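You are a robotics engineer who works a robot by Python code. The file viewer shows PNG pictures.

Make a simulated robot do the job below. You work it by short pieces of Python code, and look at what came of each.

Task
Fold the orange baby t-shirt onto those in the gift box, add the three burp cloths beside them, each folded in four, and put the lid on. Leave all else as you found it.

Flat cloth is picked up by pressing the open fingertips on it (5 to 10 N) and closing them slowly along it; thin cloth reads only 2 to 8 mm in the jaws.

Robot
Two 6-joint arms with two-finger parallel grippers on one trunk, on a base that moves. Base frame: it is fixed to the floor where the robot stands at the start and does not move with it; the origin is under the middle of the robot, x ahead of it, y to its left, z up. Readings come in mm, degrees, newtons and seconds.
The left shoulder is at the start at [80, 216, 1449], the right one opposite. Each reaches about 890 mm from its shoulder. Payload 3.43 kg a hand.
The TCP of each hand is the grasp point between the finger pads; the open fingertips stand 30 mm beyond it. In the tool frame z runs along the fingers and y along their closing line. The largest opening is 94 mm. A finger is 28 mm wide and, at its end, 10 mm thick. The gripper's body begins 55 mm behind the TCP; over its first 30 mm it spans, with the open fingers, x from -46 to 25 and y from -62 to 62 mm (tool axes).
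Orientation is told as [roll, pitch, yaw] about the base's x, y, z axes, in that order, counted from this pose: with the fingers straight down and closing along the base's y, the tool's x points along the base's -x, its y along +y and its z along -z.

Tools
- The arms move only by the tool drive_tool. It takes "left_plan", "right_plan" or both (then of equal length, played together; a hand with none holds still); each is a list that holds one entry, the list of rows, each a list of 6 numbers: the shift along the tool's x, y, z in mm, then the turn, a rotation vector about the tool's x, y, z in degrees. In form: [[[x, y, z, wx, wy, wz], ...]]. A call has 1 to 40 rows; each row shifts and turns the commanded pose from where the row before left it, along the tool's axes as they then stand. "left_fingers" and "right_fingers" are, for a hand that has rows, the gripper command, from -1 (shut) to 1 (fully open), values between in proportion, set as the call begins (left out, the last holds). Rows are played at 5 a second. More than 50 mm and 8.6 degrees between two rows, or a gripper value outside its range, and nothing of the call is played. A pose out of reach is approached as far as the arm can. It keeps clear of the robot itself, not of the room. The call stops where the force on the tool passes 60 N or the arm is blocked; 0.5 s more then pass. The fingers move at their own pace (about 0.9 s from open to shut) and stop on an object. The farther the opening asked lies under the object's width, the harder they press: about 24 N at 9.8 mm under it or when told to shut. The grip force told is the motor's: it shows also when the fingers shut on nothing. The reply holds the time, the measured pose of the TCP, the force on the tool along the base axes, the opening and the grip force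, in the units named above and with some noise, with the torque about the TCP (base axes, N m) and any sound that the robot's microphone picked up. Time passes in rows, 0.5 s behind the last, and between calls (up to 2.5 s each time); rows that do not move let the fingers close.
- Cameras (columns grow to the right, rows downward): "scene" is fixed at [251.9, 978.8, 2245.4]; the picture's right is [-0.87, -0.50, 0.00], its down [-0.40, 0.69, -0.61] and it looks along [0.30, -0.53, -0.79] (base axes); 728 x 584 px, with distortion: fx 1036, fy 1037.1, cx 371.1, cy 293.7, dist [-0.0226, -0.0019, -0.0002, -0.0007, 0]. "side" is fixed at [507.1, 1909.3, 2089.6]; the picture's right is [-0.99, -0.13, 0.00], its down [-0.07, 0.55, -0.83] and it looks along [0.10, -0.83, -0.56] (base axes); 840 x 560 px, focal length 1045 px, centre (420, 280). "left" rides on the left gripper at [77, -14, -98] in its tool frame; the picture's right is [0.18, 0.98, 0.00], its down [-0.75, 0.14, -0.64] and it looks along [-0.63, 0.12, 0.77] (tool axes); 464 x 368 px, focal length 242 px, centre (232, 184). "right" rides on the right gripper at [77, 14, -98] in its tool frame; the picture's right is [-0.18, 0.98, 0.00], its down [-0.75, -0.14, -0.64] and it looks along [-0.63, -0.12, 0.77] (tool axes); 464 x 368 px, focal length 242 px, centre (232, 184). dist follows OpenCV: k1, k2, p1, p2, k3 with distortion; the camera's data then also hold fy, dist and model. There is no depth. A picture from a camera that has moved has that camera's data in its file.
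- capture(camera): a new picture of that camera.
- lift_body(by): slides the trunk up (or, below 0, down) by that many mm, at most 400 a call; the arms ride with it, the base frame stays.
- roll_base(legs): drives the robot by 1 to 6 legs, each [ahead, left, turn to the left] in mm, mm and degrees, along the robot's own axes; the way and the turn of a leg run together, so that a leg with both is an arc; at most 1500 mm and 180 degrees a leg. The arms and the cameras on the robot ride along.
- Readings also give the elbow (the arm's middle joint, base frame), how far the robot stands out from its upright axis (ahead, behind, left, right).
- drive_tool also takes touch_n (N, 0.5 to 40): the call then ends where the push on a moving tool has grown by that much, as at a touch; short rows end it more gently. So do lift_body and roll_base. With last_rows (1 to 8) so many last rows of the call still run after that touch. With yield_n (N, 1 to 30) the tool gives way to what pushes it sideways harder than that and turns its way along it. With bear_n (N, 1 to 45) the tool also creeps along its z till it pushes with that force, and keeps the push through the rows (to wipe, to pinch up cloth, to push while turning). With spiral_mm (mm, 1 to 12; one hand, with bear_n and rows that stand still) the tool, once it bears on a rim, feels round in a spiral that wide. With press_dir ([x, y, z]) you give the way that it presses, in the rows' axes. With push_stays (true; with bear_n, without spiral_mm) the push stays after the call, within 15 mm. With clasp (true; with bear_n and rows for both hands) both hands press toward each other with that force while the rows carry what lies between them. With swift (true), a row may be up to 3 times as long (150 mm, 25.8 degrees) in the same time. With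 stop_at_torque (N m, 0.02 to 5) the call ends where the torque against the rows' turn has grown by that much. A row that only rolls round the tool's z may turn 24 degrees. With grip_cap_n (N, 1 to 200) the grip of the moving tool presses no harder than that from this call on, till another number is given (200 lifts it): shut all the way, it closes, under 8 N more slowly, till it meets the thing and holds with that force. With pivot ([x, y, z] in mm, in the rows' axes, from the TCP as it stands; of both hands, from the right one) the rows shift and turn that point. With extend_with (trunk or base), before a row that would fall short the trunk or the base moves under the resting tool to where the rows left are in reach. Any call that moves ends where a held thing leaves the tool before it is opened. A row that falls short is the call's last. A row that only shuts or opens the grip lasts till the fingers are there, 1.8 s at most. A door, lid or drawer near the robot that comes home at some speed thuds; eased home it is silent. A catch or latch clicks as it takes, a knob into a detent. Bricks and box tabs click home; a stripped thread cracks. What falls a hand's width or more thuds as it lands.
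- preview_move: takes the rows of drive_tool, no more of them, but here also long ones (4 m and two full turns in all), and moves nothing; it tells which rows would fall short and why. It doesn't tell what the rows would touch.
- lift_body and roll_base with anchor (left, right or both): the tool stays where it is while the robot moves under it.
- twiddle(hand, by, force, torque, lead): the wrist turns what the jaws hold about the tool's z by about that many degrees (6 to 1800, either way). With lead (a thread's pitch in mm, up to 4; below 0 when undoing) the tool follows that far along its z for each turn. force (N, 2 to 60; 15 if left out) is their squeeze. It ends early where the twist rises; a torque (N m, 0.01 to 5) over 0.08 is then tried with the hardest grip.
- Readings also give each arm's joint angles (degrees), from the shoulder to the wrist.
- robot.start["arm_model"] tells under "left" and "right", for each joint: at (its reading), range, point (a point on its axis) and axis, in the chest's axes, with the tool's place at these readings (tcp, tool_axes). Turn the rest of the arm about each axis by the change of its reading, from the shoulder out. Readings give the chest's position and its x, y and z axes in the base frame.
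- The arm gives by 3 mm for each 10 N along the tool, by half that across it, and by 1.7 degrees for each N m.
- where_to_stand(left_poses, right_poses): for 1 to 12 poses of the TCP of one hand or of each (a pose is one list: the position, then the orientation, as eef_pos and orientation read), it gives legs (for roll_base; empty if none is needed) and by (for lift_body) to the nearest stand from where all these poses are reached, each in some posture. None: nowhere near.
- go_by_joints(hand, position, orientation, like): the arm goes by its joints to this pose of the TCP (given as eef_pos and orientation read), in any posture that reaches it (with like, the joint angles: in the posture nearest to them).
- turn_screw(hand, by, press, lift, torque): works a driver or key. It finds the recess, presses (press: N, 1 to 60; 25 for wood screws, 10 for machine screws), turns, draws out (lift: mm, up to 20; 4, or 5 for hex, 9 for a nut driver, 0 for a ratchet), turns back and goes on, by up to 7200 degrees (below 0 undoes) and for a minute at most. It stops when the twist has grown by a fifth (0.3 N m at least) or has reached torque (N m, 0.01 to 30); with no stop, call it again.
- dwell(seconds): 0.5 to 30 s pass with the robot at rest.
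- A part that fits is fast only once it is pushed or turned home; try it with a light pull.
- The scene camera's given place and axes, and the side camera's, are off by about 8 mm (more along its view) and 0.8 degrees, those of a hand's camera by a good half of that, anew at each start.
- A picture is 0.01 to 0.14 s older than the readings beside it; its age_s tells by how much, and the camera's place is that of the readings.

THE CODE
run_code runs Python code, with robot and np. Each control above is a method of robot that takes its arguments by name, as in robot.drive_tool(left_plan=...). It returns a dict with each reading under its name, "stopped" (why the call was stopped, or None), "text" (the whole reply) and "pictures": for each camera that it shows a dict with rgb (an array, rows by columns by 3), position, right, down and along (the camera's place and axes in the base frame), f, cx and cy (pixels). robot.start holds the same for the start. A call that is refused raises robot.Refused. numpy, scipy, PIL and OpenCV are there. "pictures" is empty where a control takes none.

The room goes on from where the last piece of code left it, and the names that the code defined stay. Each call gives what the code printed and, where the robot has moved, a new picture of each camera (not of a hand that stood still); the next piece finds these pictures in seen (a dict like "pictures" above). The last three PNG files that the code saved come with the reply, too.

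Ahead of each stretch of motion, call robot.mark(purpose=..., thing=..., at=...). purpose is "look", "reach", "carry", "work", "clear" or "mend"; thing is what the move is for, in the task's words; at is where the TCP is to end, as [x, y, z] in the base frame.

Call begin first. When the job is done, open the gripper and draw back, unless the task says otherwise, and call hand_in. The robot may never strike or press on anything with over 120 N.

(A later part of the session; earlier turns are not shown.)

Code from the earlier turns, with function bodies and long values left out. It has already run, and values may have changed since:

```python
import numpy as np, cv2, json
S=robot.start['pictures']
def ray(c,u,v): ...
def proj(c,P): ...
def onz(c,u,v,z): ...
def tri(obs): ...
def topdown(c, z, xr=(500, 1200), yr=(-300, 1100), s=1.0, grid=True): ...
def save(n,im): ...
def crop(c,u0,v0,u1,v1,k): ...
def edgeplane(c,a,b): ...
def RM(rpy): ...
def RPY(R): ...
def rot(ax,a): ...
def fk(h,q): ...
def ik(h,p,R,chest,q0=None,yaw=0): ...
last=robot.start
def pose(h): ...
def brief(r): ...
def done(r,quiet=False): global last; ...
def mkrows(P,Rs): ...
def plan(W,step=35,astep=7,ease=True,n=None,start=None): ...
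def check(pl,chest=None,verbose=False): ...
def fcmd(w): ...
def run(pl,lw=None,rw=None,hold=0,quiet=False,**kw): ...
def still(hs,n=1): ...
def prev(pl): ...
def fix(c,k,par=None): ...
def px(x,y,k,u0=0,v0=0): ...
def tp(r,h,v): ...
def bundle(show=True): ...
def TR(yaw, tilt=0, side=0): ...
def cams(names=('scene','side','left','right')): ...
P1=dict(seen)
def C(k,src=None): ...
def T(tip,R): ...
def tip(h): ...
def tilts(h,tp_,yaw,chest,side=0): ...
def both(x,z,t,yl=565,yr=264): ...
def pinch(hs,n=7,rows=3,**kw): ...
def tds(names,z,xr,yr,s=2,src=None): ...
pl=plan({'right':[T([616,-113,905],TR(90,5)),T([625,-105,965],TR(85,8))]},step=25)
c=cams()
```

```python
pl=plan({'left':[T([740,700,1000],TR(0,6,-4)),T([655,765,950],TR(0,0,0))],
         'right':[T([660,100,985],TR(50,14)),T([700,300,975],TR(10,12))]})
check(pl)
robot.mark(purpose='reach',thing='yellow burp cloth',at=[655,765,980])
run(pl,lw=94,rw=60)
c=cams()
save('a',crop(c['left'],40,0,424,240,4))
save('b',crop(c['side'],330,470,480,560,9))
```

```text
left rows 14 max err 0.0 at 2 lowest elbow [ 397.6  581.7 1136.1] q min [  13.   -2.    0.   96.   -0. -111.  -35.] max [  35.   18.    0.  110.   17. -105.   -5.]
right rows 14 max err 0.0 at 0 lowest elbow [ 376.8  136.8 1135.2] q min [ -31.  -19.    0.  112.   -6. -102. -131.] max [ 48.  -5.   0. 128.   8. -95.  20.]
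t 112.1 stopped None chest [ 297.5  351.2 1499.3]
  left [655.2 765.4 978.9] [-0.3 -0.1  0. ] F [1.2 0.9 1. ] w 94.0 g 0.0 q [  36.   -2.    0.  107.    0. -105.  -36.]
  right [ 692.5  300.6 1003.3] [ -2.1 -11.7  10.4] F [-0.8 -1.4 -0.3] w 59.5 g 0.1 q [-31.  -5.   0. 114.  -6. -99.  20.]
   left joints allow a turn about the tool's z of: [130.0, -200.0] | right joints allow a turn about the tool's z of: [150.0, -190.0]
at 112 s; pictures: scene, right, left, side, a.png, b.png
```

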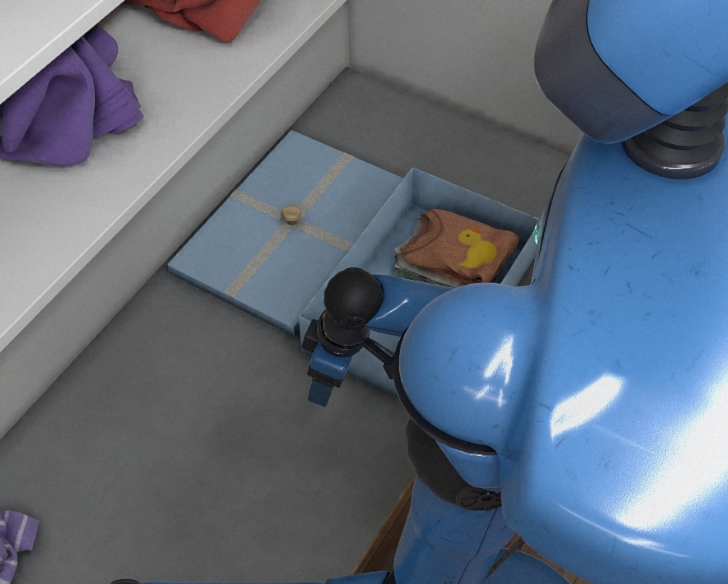

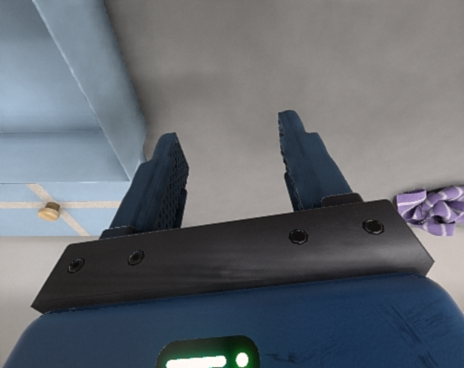

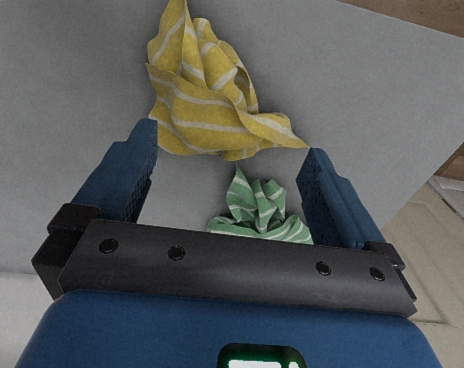

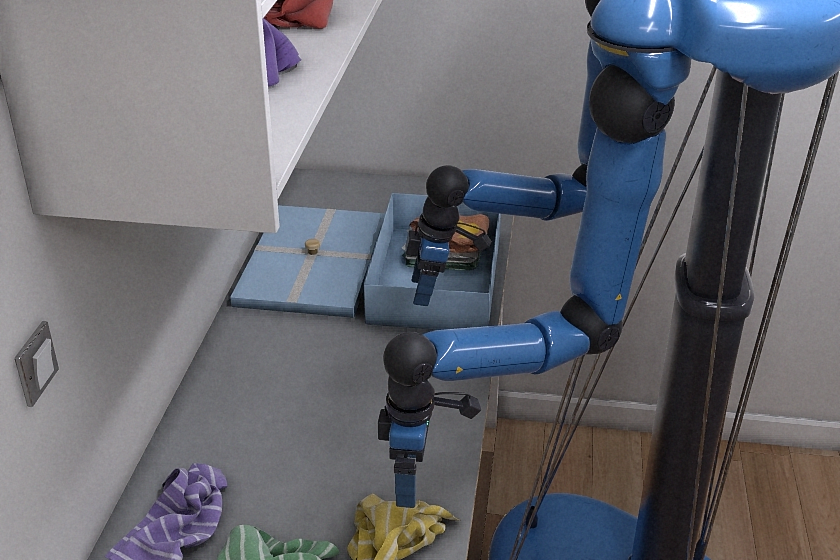

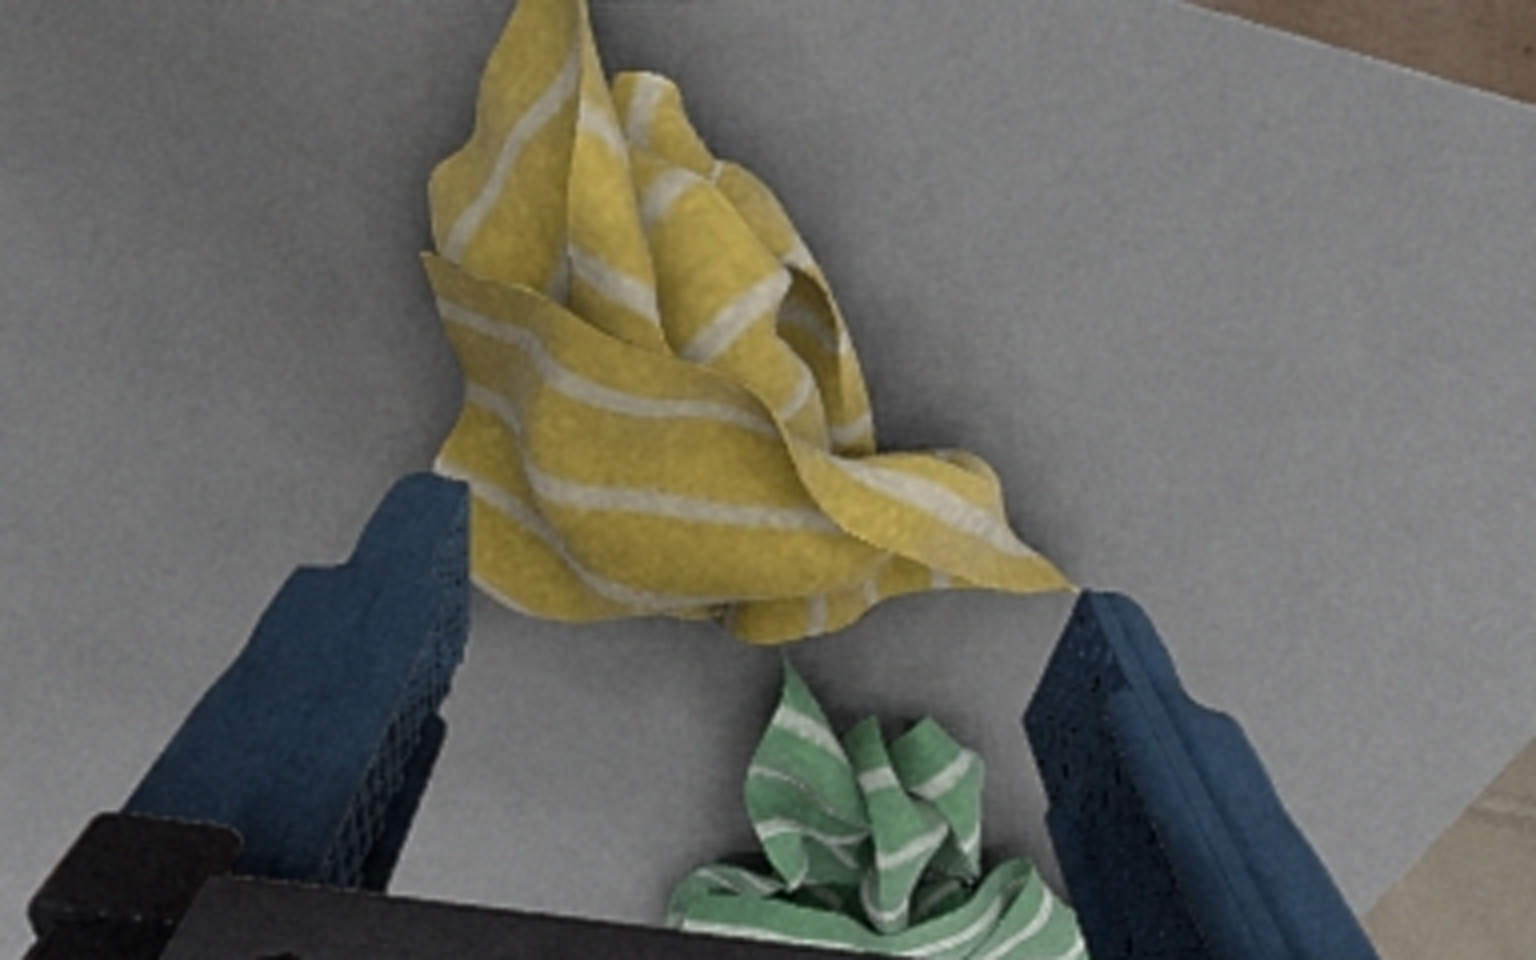

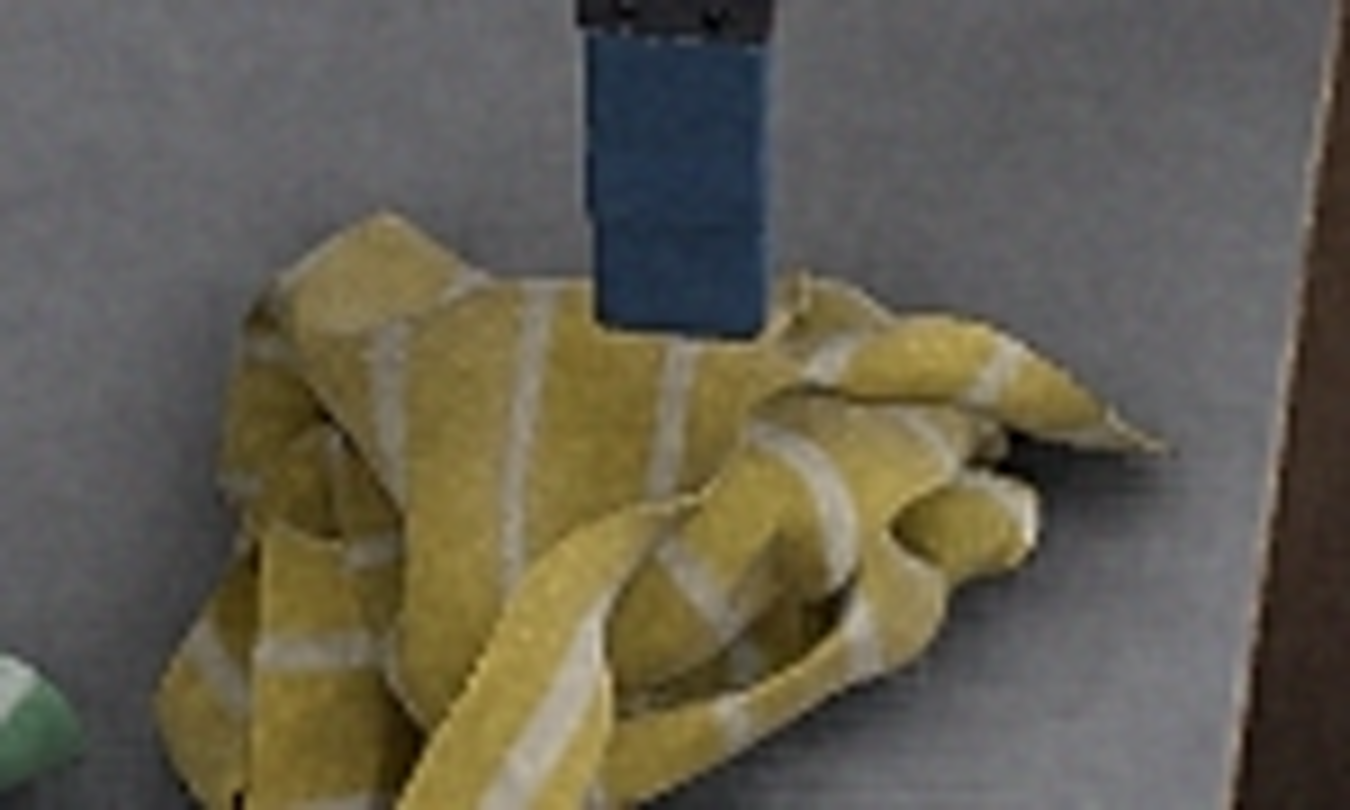

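```python
PY=c
cl=C('left',PY); cs=C('side',PY); c1=C('left',P1); c0=C('left',S)
K1,e=tri([(cl,*px(423,252,4,40,0)),(cs,*px(802,272,9,330,470))]); print('K1',K1,e)
K2,e=tri([(cl,*px(1082,593,4,40,0)),(c1,*px(918,282,3))]); print('K2',K2,e)
A,e=tri([(c0,*px(1258,623,3)),(cs,*px(1172,452,9,330,470))]); print('A',A,e)
M,e=tri([(cl,*px(765,398,4,40,0)),(cs,*px(698,495,9,330,470))]); print('M',M,e)
M2,e=tri([(cl,*px(885,555,4,40,0)),(c1,*px(720,190,3))]); print('M2',M2,e)
B,e=tri([(c1,*px(200,192,3)),(cs,*px(385,210,9,330,470))]); print('B',B,e)
print(np.linalg.norm(K1-M)+np.linalg.norm(M-M2)+np.linalg.norm(M2-K2))
im=crop(S['left'],370,195,464,305,9)
print(proj(c0,[K1,A,B]))
save('a',im)
save('td',tds(['left'],825,(560,860),(620,920),3.5,src=PY))
```

```text
K1 [653.  673.5 813.6] [0.2, 0.2]
K2 [718.5 879.1 807.3] [0.1, 0.1]
A [582.6 696.3 800.3] [0.6, 0.6]
M [660.1 763.4 849.4] [0.5, 0.5]
M2 [698.5 807.8 840.2] [3.2, 3.2]
B [731.7 668.5 814.2] [0.5, 0.5]
237.47942354993535
[[379.6 243.7]
 [419.3 207. ]
 [350.8 271.2]]
at 112 s; pictures: a.png, td.png
```

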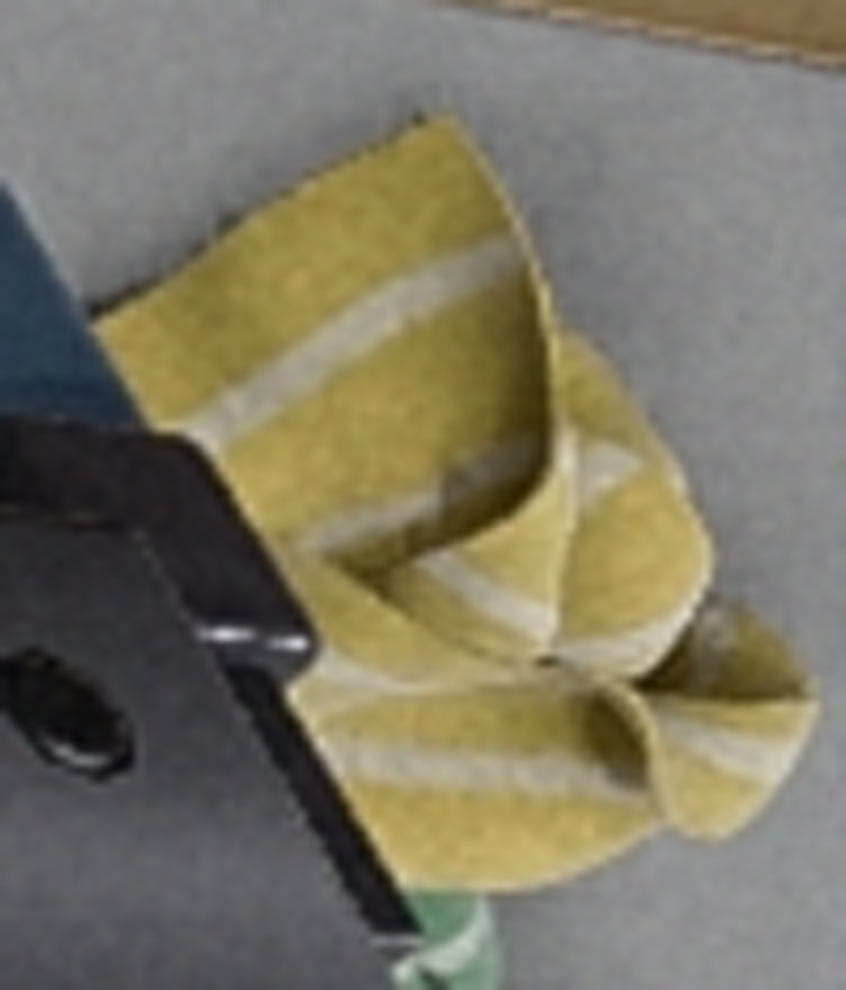

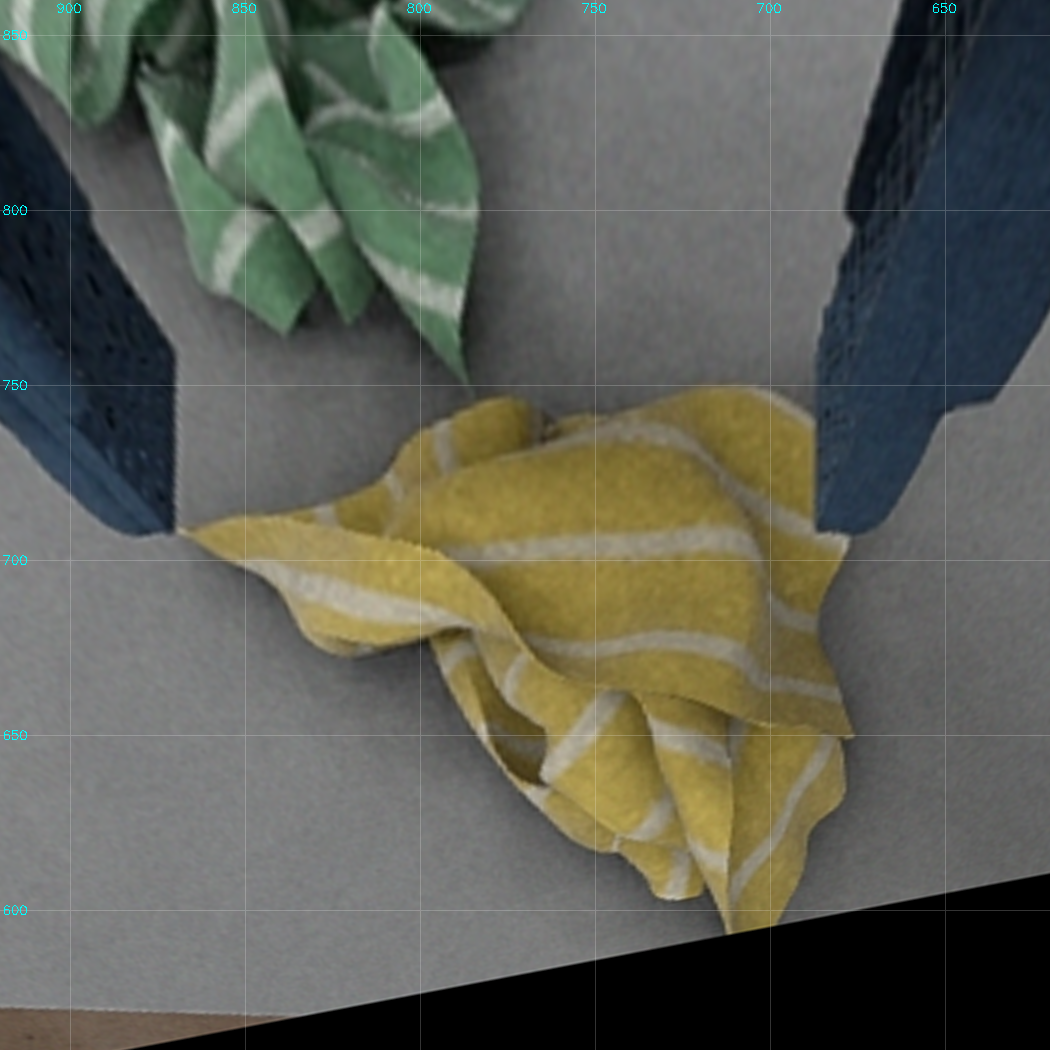

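```python
robot.mark(purpose='reach',thing='yellow burp cloth',at=[713,876,850])
r=done(robot.roll_base(legs=[[-22,100,0]]),True)
pl=plan({'left':[T([700,875,880],TR(-65,0,-10)),T([712,870,832],TR(-90,0,-15))]})
check(pl); run(pl,lw=40)
c=cams(['left'])
save('a',crop(c['left'],60,0,404,240,4))
print(proj(C('left',c),[K2,K1,M]))
```

```text
left rows 15 max err 0.0 at 2 lowest elbow [ 374.6  685.  1136.1] q min [  35.   -2.    0.   61.    0. -105. -128.] max [ 36.  17.   0. 107.  12. -87. -35.]
t 117.4 stopped None chest [ 275.1  451.6 1499.3]
  left [712.6 876.1 862. ] [ -0.2 -14.8 -89.9] F [ 0.2 -0.6  3.1] w 39.6 g 0.1 q [  36.   17.    0.   61.   12.  -87. -128.]
  right [ 670.3  401.1 1003.6] [ -2.1 -11.7  10.4] F [-1.5 -0.1 -0.2] w 59.5 g 0.1 q [-31.  -5.   0. 114.  -6. -99.  20.]
   left joints allow a turn about the tool's z of: [40.0, -300.0]
[[247.  113.2]
 [161.2 233.3]
 [155.1 231.5]]
at 117 s; pictures: scene, right, left, side, a.png
```

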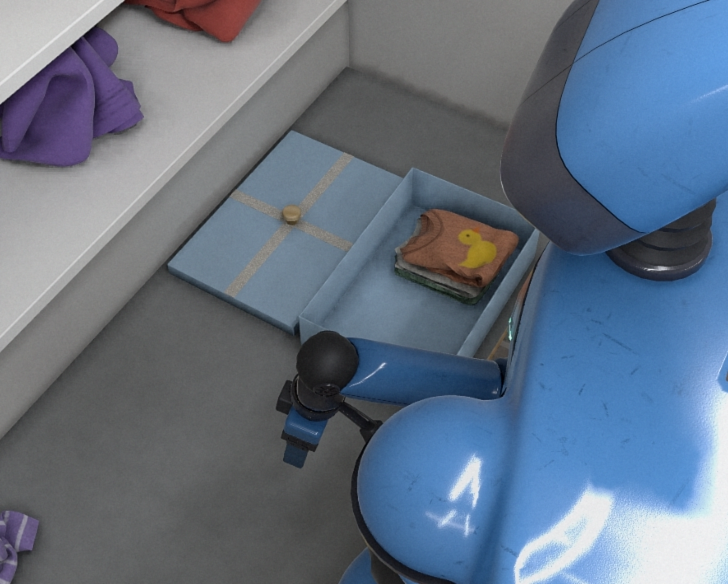

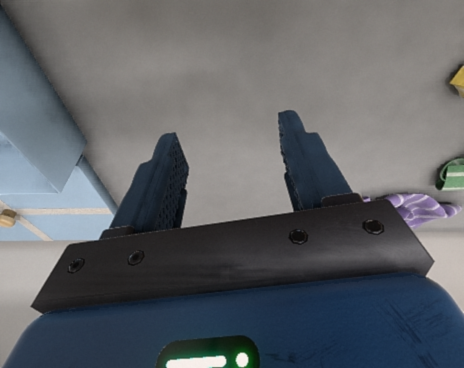

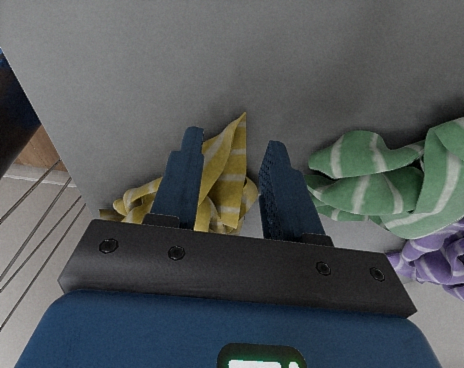

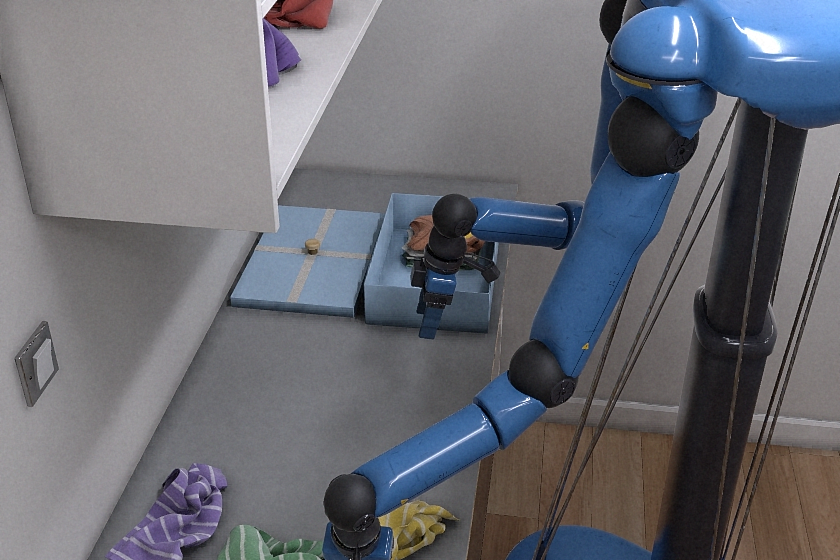

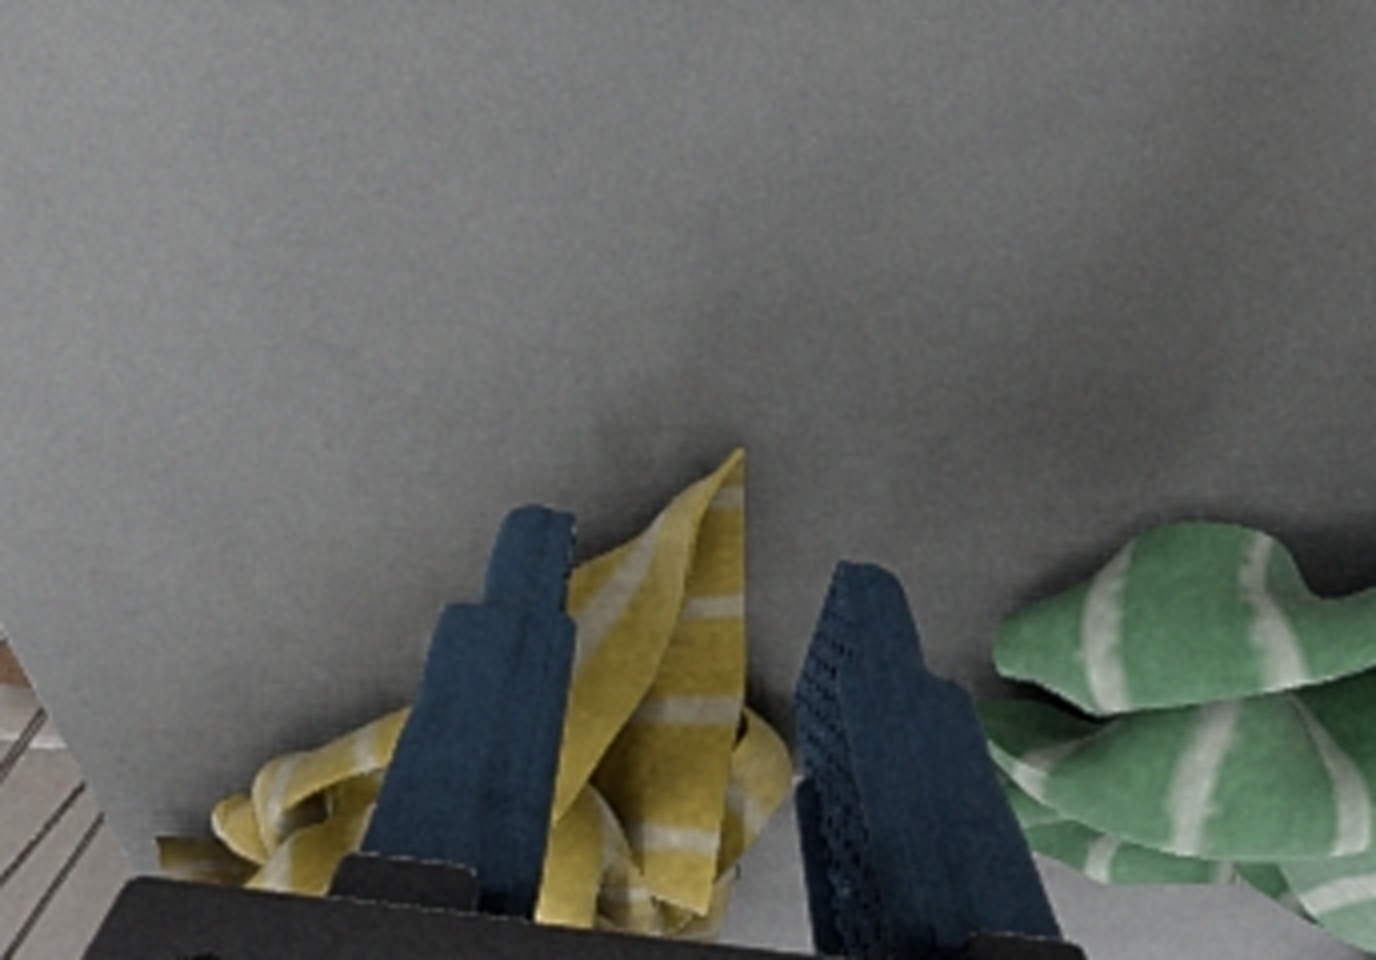

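```python
robot.mark(purpose='reach',thing='yellow burp cloth',at=[713,876,834])
run(plan({'left':[T([713,868,804.5],TR(-90,0,-15))]},n=3,ease=False),quiet=True)
run(still(['left'],2),lw=0,grip_cap_n=200)
robot.mark(purpose='work',thing='yellow burp cloth',at=[712,850,930])
run(plan({'left':[T([712,860,850],TR(-90,0,-12)),T([712,835,900],TR(-90,5,-8))]},step=25))
c=cams(['left'])
save('a',crop(c['left'],60,0,404,240,4))
```

```text
t 119.6 stopped None chest [ 275.   451.6 1499.3]
  left [712.3 875.8 833. ] [  0.1 -15.3 -89.9] F [ 0.9 -1.5  2.1] w 2.0 g 23.8 q [  36.   20.    0.   51.   12.  -80. -129.]
  right [ 670.2  401.1 1003.6] [ -2.1 -11.7  10.4] F [-1.5 -0.1 -0.2] w 59.5 g 0.1 q [-31.  -5.   0. 114.  -6. -99.  20.]
   left joints allow a turn about the tool's z of: [40.0, -300.0]
t 121.3 stopped None chest [ 275.2  451.7 1499.3]
  left [709.6 838.7 929.3] [  4.9  -7.9 -90.1] F [1.7 1.  0.8] w 1.9 g 23.7 q [  30.    6.    0.   89.    9.  -94. -120.]
  right [ 670.4  401.1 1003.6] [ -2.1 -11.7  10.4] F [-1.4  0.  -0.1] w 59.5 g 0.0 q [-31.  -5.   0. 114.  -6. -99.  20.]
   left joints allow a turn about the tool's z of: [50.0, -290.0]
at 121 s; pictures: scene, left, side, a.png
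```

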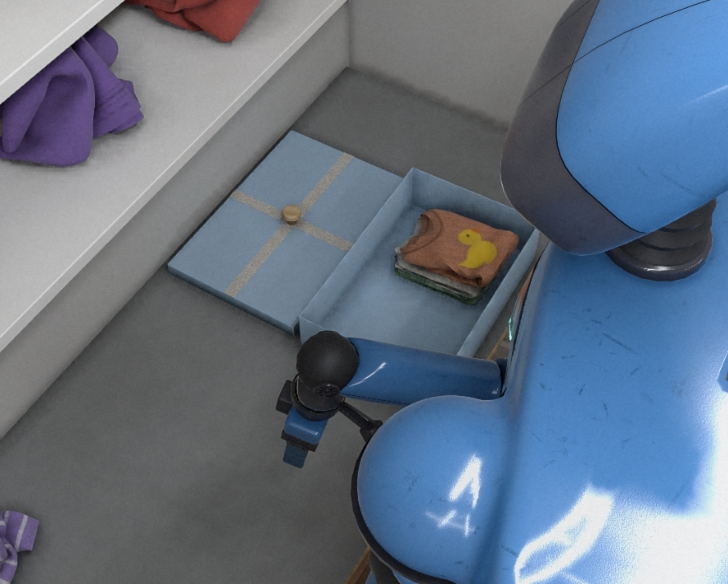

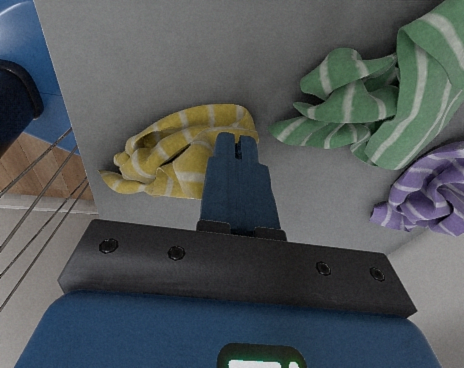

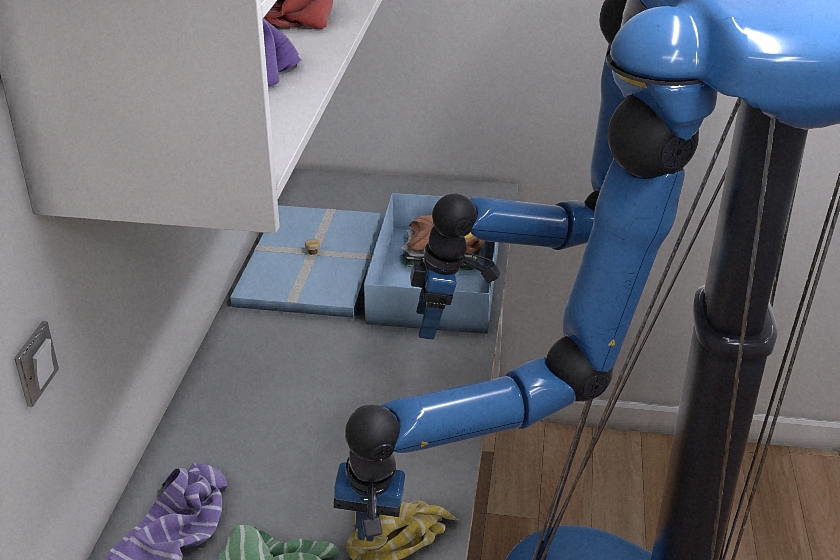

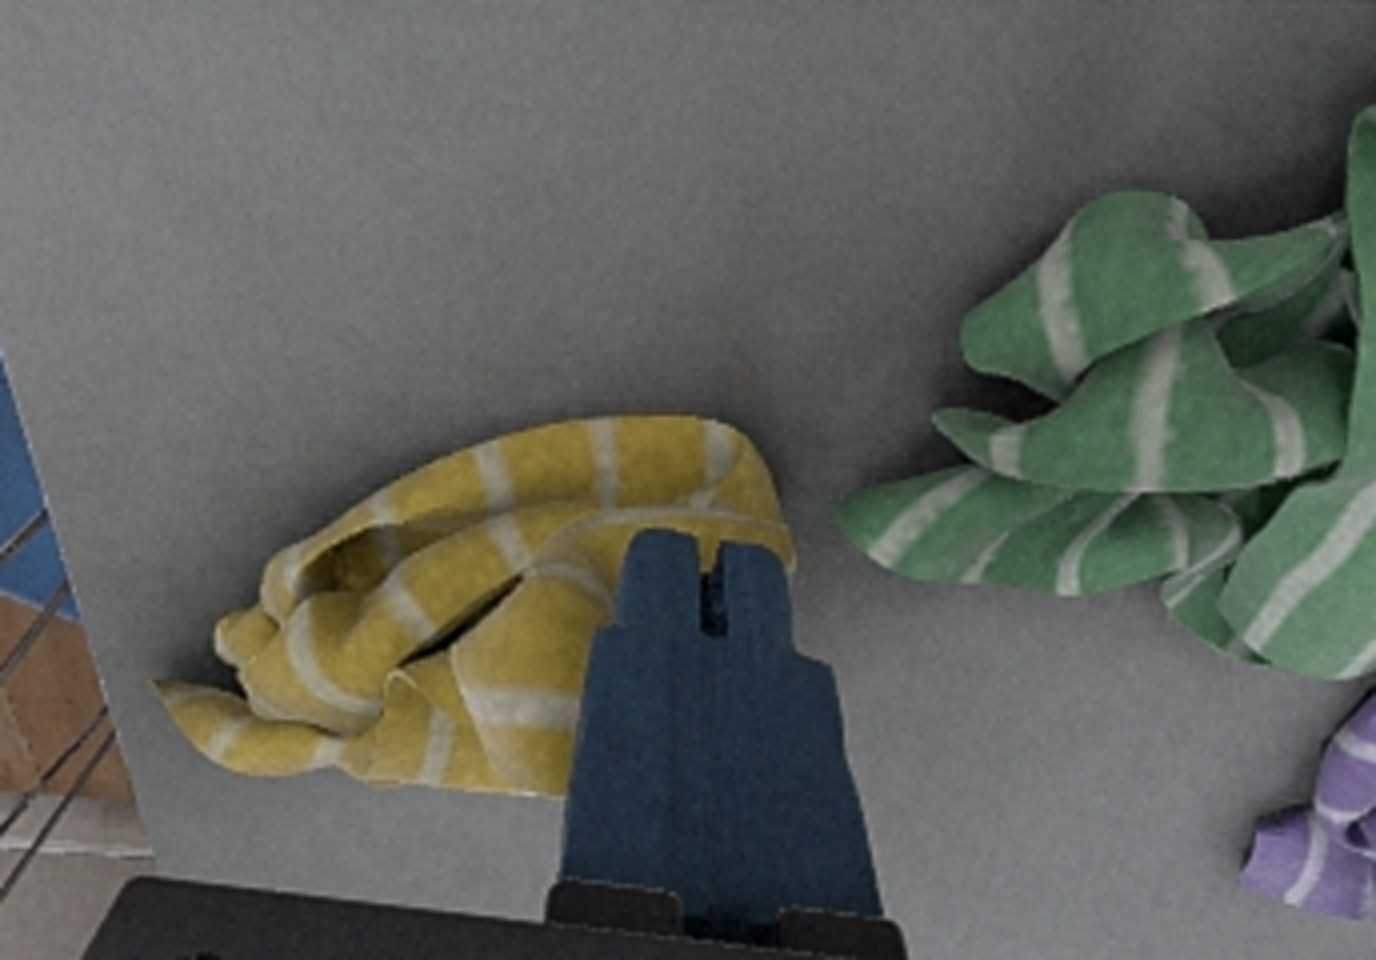

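```python
print([((x,z),tilts('left',[x,540,z],-90,last['chest position'])) for x,z in [(700,1100),(720,1160),(720,1210),(760,1210),(760,1240)]])
pl=plan({'left':[T([700,770,1040],TR(-90,20,-4)),T([725,680,1170],TR(-90,48,0)),T([750,540,1215],TR(-90,62,0))],
         'right':[T([700,370,975],TR(35,8,15)),T([725,335,970],TR(65,3,40)),T([740,320,965],TR(90,0,62))]},step=32)
check(pl)
```

```text
[((700, 1100), (20, 80)), ((720, 1160), (30, 80)), ((720, 1210), (40, 80)), ((760, 1210), (40, 80)), ((760, 1240), (45, 80))]
left rows 17 max err 11.7 at 13 lowest elbow [ 358.5  669.7 1135.2] q min [ -34.  -16.    0.   89.  -30. -102. -120.] max [ 30.   6.   0. 147.  12. -77. -65.]
right rows 17 max err 0.0 at 1 lowest elbow [ 356.9  236.8 1135.2] q min [ -31.   -6.    0.   75.   -6. -103. -104.] max [ 18.   9.   0. 115.  59. -96.  19.]
at 121 s; pictures: none, as the robot has not moved
```

```python
pl=plan({'left':[T([715,770,1040],TR(-90,15,-4)),T([750,680,1165],TR(-90,34,0)),T([765,540,1215],TR(-90,46,0))],
         'right':[T([705,370,975],TR(35,8,15)),T([735,335,970],TR(65,3,40)),T([755,320,965],TR(90,0,62))]},step=32)
check(pl)
robot.mark(purpose='work',thing='yellow burp cloth',at=[743,540,1236])
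run(pl,hold=4,rw=50)
c=cams()
save('a',np.hstack([crop(c['side'],290,250,440,460,4),crop(c['scene'],130,370,340,580,4)]))
save('b',crop(c['right'],60,0,404,240,4))
```

```text
left rows 17 max err 0.0 at 12 lowest elbow [ 380.1  676.2 1136.2] q min [ -28.   -2.    0.   89.  -20. -109. -120.] max [ 30.   6.   0. 144.  10. -94. -74.]
right rows 17 max err 0.0 at 1 lowest elbow [ 358.9  237.6 1135.2] q min [ -31.   -5.    0.   72.   -6. -102. -105.] max [ 17.  11.   0. 114.  59. -96.  19.]
t 125.7 stopped None chest [ 275.2  451.2 1499.3]
  left [ 741.8  539.1 1235.7] [ 46.2   0.1 -90.3] F [ 0.8 -0.1 -1. ] w 1.9 g 24.0 q [ -28.    3.    0.  141.  -20. -101.  -74.]
  right [755.3 292.6 979.2] [  0.  -61.9  90. ] F [-2.1 -1.8 -4.4] w 50.5 g 0.1 q [  18.   11.    0.   72.   59. -102. -104.]
   left joints allow a turn about the tool's z of: [90.0, -240.0] | right joints allow a turn about the tool's z of: [270.0, -60.0]
at 126 s; pictures: scene, right, left, side, a.png, b.png
```

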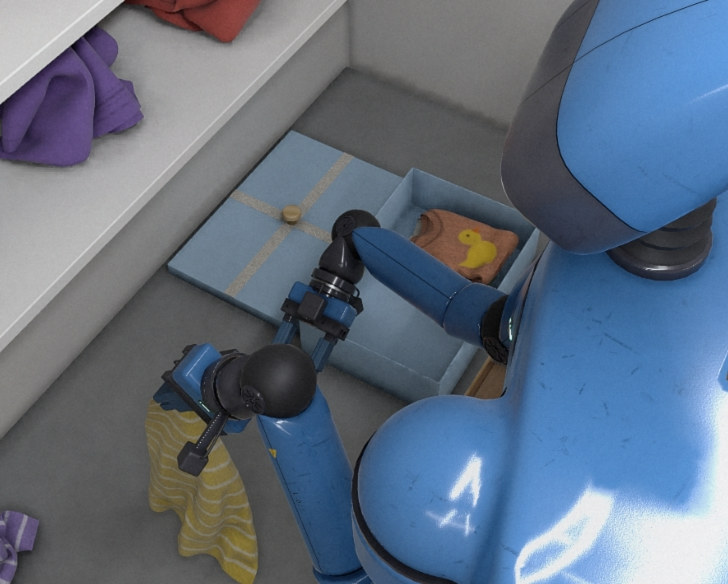

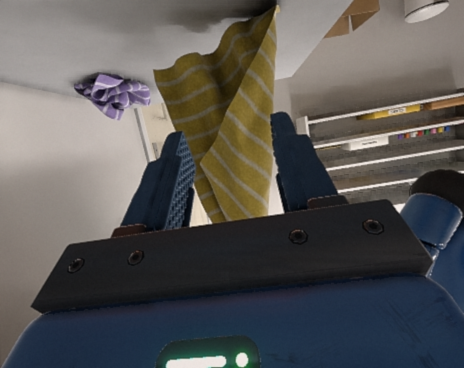

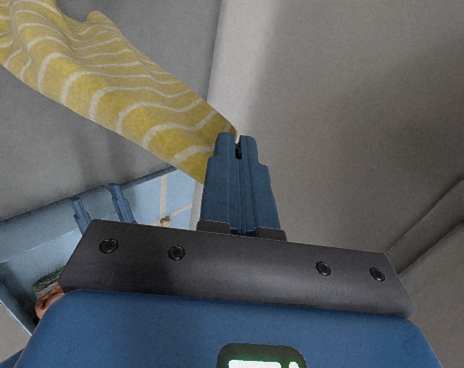

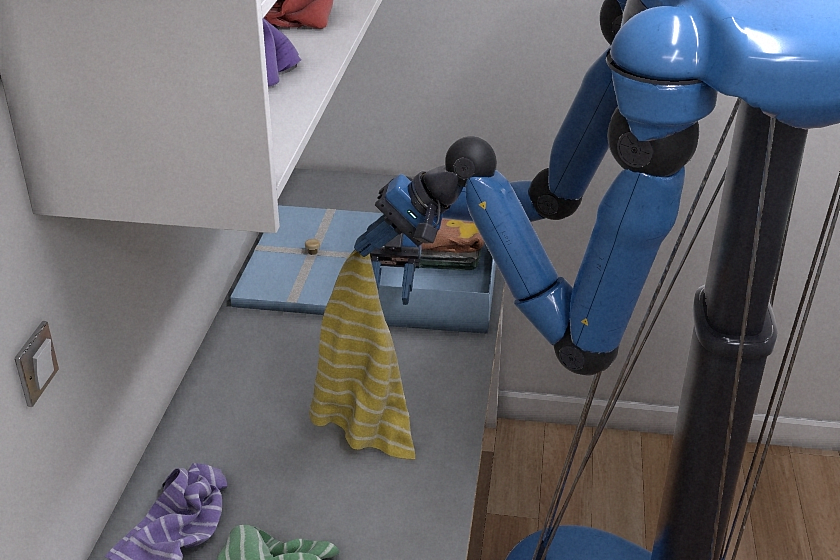

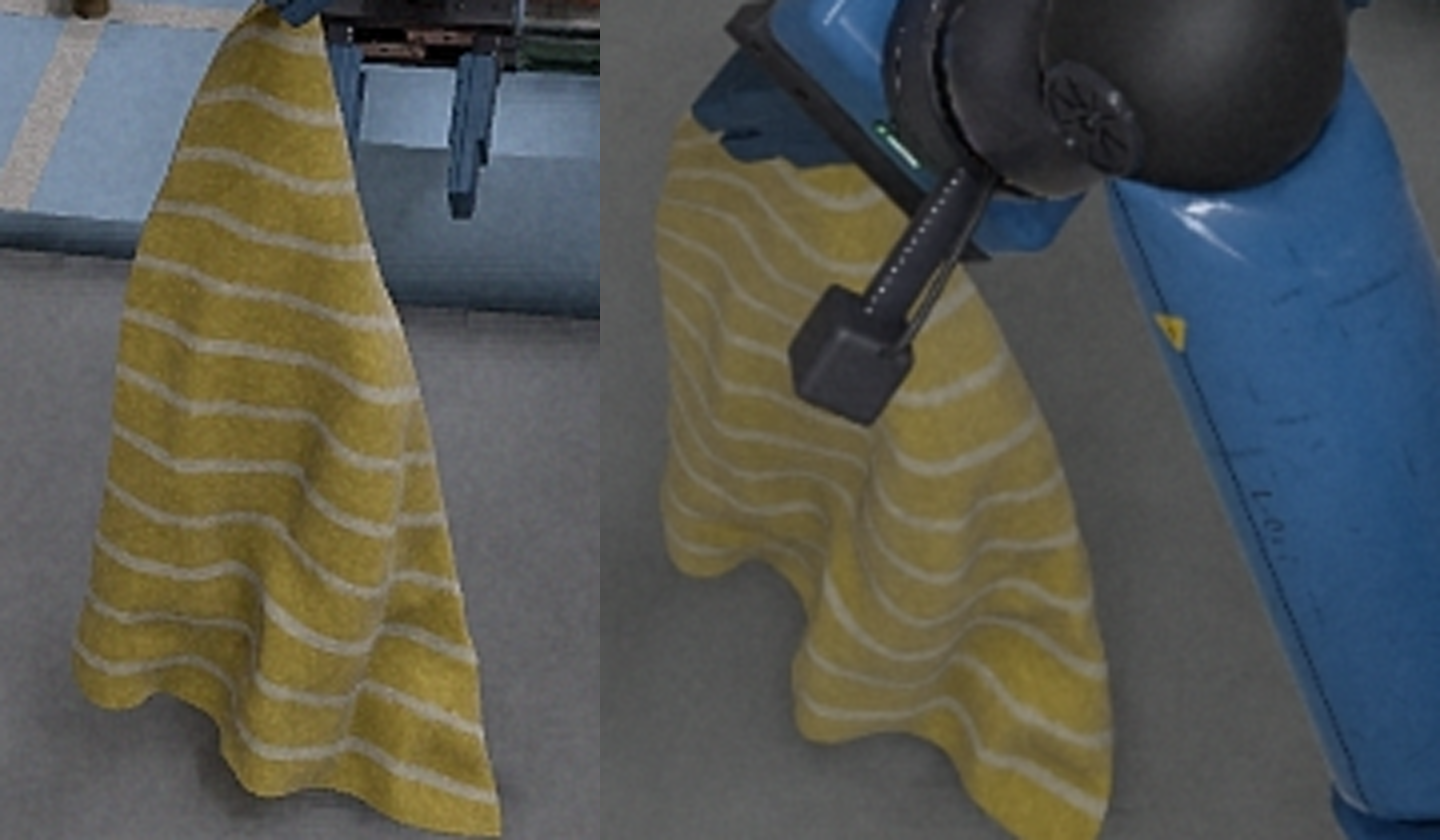

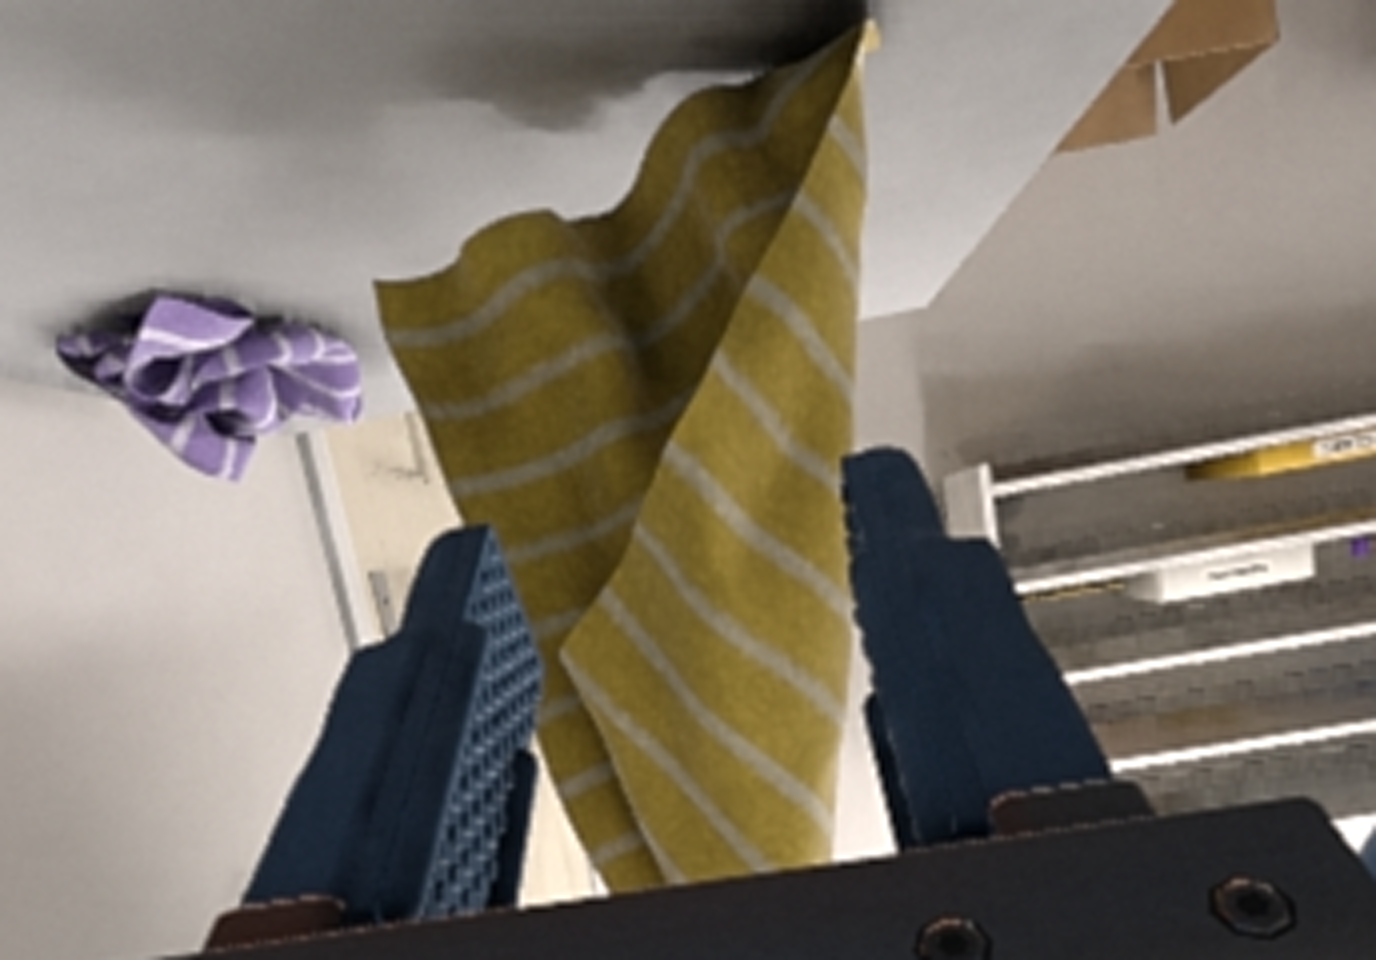

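```python
PA=c
cr=C('right',PA)
o,d=ray(cr,*px(560,650,4,60,0)); tl=tip('left'); print(tl)
for s in range(180,300,15):
    p=o+s*d; print(s,p,round(np.linalg.norm(p-tl),1),proj(C('left',PA),p),proj(C('side',PA),p),proj(C('scene',PA),p))
K4,e=tri([(cr,*px(375,282,4,60,0)),(C('side',PA),310,415)]); print(K4,e,np.linalg.norm(K4-tl))
K3,e=tri([(cr,*px(872,20,4,60,0)),(C('side',PA),414.5,458.5)]); print(K3,e,np.linalg.norm(K3-tl))
save('a',crop(PA['left'],0,0,300,240,4))
```

```text
[ 763.5  539.  1214.9]
180 [783.1 344.  976.5] 308.7 [[116.1 176.6]] [[371.2 301.1]] [[259.9 377.9]]
195 [786.7 358.5 977.8] 298.9 [[117.6 169.3]] [[368.  304.9]] [[252.2 383.8]]
210 [790.2 373.  979.1] 289.6 [[119.1 161.7]] [[364.7 308.7]] [[244.4 389.7]]
225 [793.8 387.5 980.5] 280.8 [[120.8 153.8]] [[361.5 312.6]] [[236.6 395.7]]
240 [797.4 402.  981.8] 272.6 [[122.5 145.6]] [[358.1 316.5]] [[228.6 401.7]]
255 [800.9 416.5 983.1] 264.9 [[124.2 137. ]] [[354.8 320.5]] [[220.6 407.8]]
270 [804.5 431.  984.4] 257.9 [[126. 128.]] [[351.4 324.5]] [[212.5 414. ]]
285 [808.  445.6 985.7] 251.6 [[128.  118.7]] [[347.9 328.6]] [[204.4 420.2]]
[866.8 530.6 852.7] [1.5, 1.5] 376.7897690507787
[677.9 559.8 796.7] [3.4, 3.4] 427.4317186748538
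at 126 s; pictures: a.png
```

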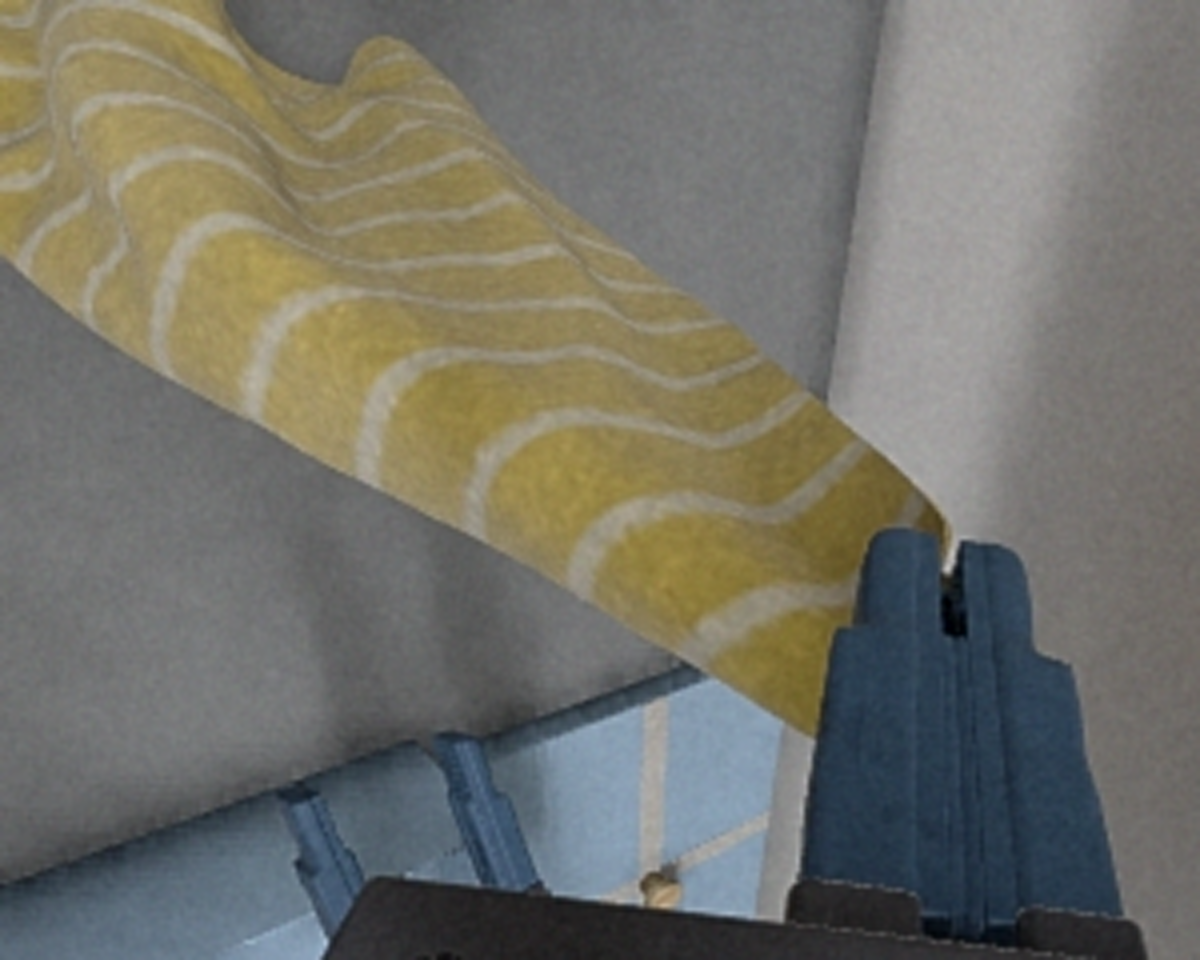

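```python
Rz=lambda a: rot([0,0,1],a)
pl=plan({'left':[T([785,530,1228],Rz(-78)@TR(-90,60,0))],'right':[T([735,345,990],TR(90,0,66))]},step=25,astep=6)
check(pl)
robot.mark(purpose='reach',thing='yellow burp cloth',at=[735,318,1002])
run(pl,hold=4)
c=cams()
save('a',np.hstack([crop(c['side'],290,250,440,460,4),crop(c['scene'],130,370,340,580,4)]))
save('b',crop(c['right'],60,0,404,240,4))
```

```text
left rows 15 max err 0.0 at 1 lowest elbow [ 395.   655.5 1137.7] q min [ -28.    1.    0.  117.  -20. -108. -141.] max [  9.  16.   0. 143.  65. -93. -74.]
right rows 15 max err 0.0 at 2 lowest elbow [ 432.2  214.5 1143.9] q min [  16.    7.    0.   72.   59. -103. -105.] max [  17.   11.    0.   79.   64. -102. -100.]
t 129.7 stopped None chest [ 275.2  451.5 1499.3]
  left [ 780.1  555.8 1242.8] [  60.     0.  -167.8] F [ 1.9 -3.5 -0.3] w 1.9 g 23.8 q [   9.   16.    0.  117.   65. -108. -141.]
  right [ 734.7  318.7 1002.1] [  0.2 -65.8  89.7] F [-1.3 -2.8 -5.1] w 50.5 g 0.1 q [  16.    6.    0.   80.   64. -102. -100.]
   left joints allow a turn about the tool's z of: [30.0, -310.0] | right joints allow a turn about the tool's z of: [270.0, -70.0]
at 130 s; pictures: scene, right, left, side, a.png, b.png
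```

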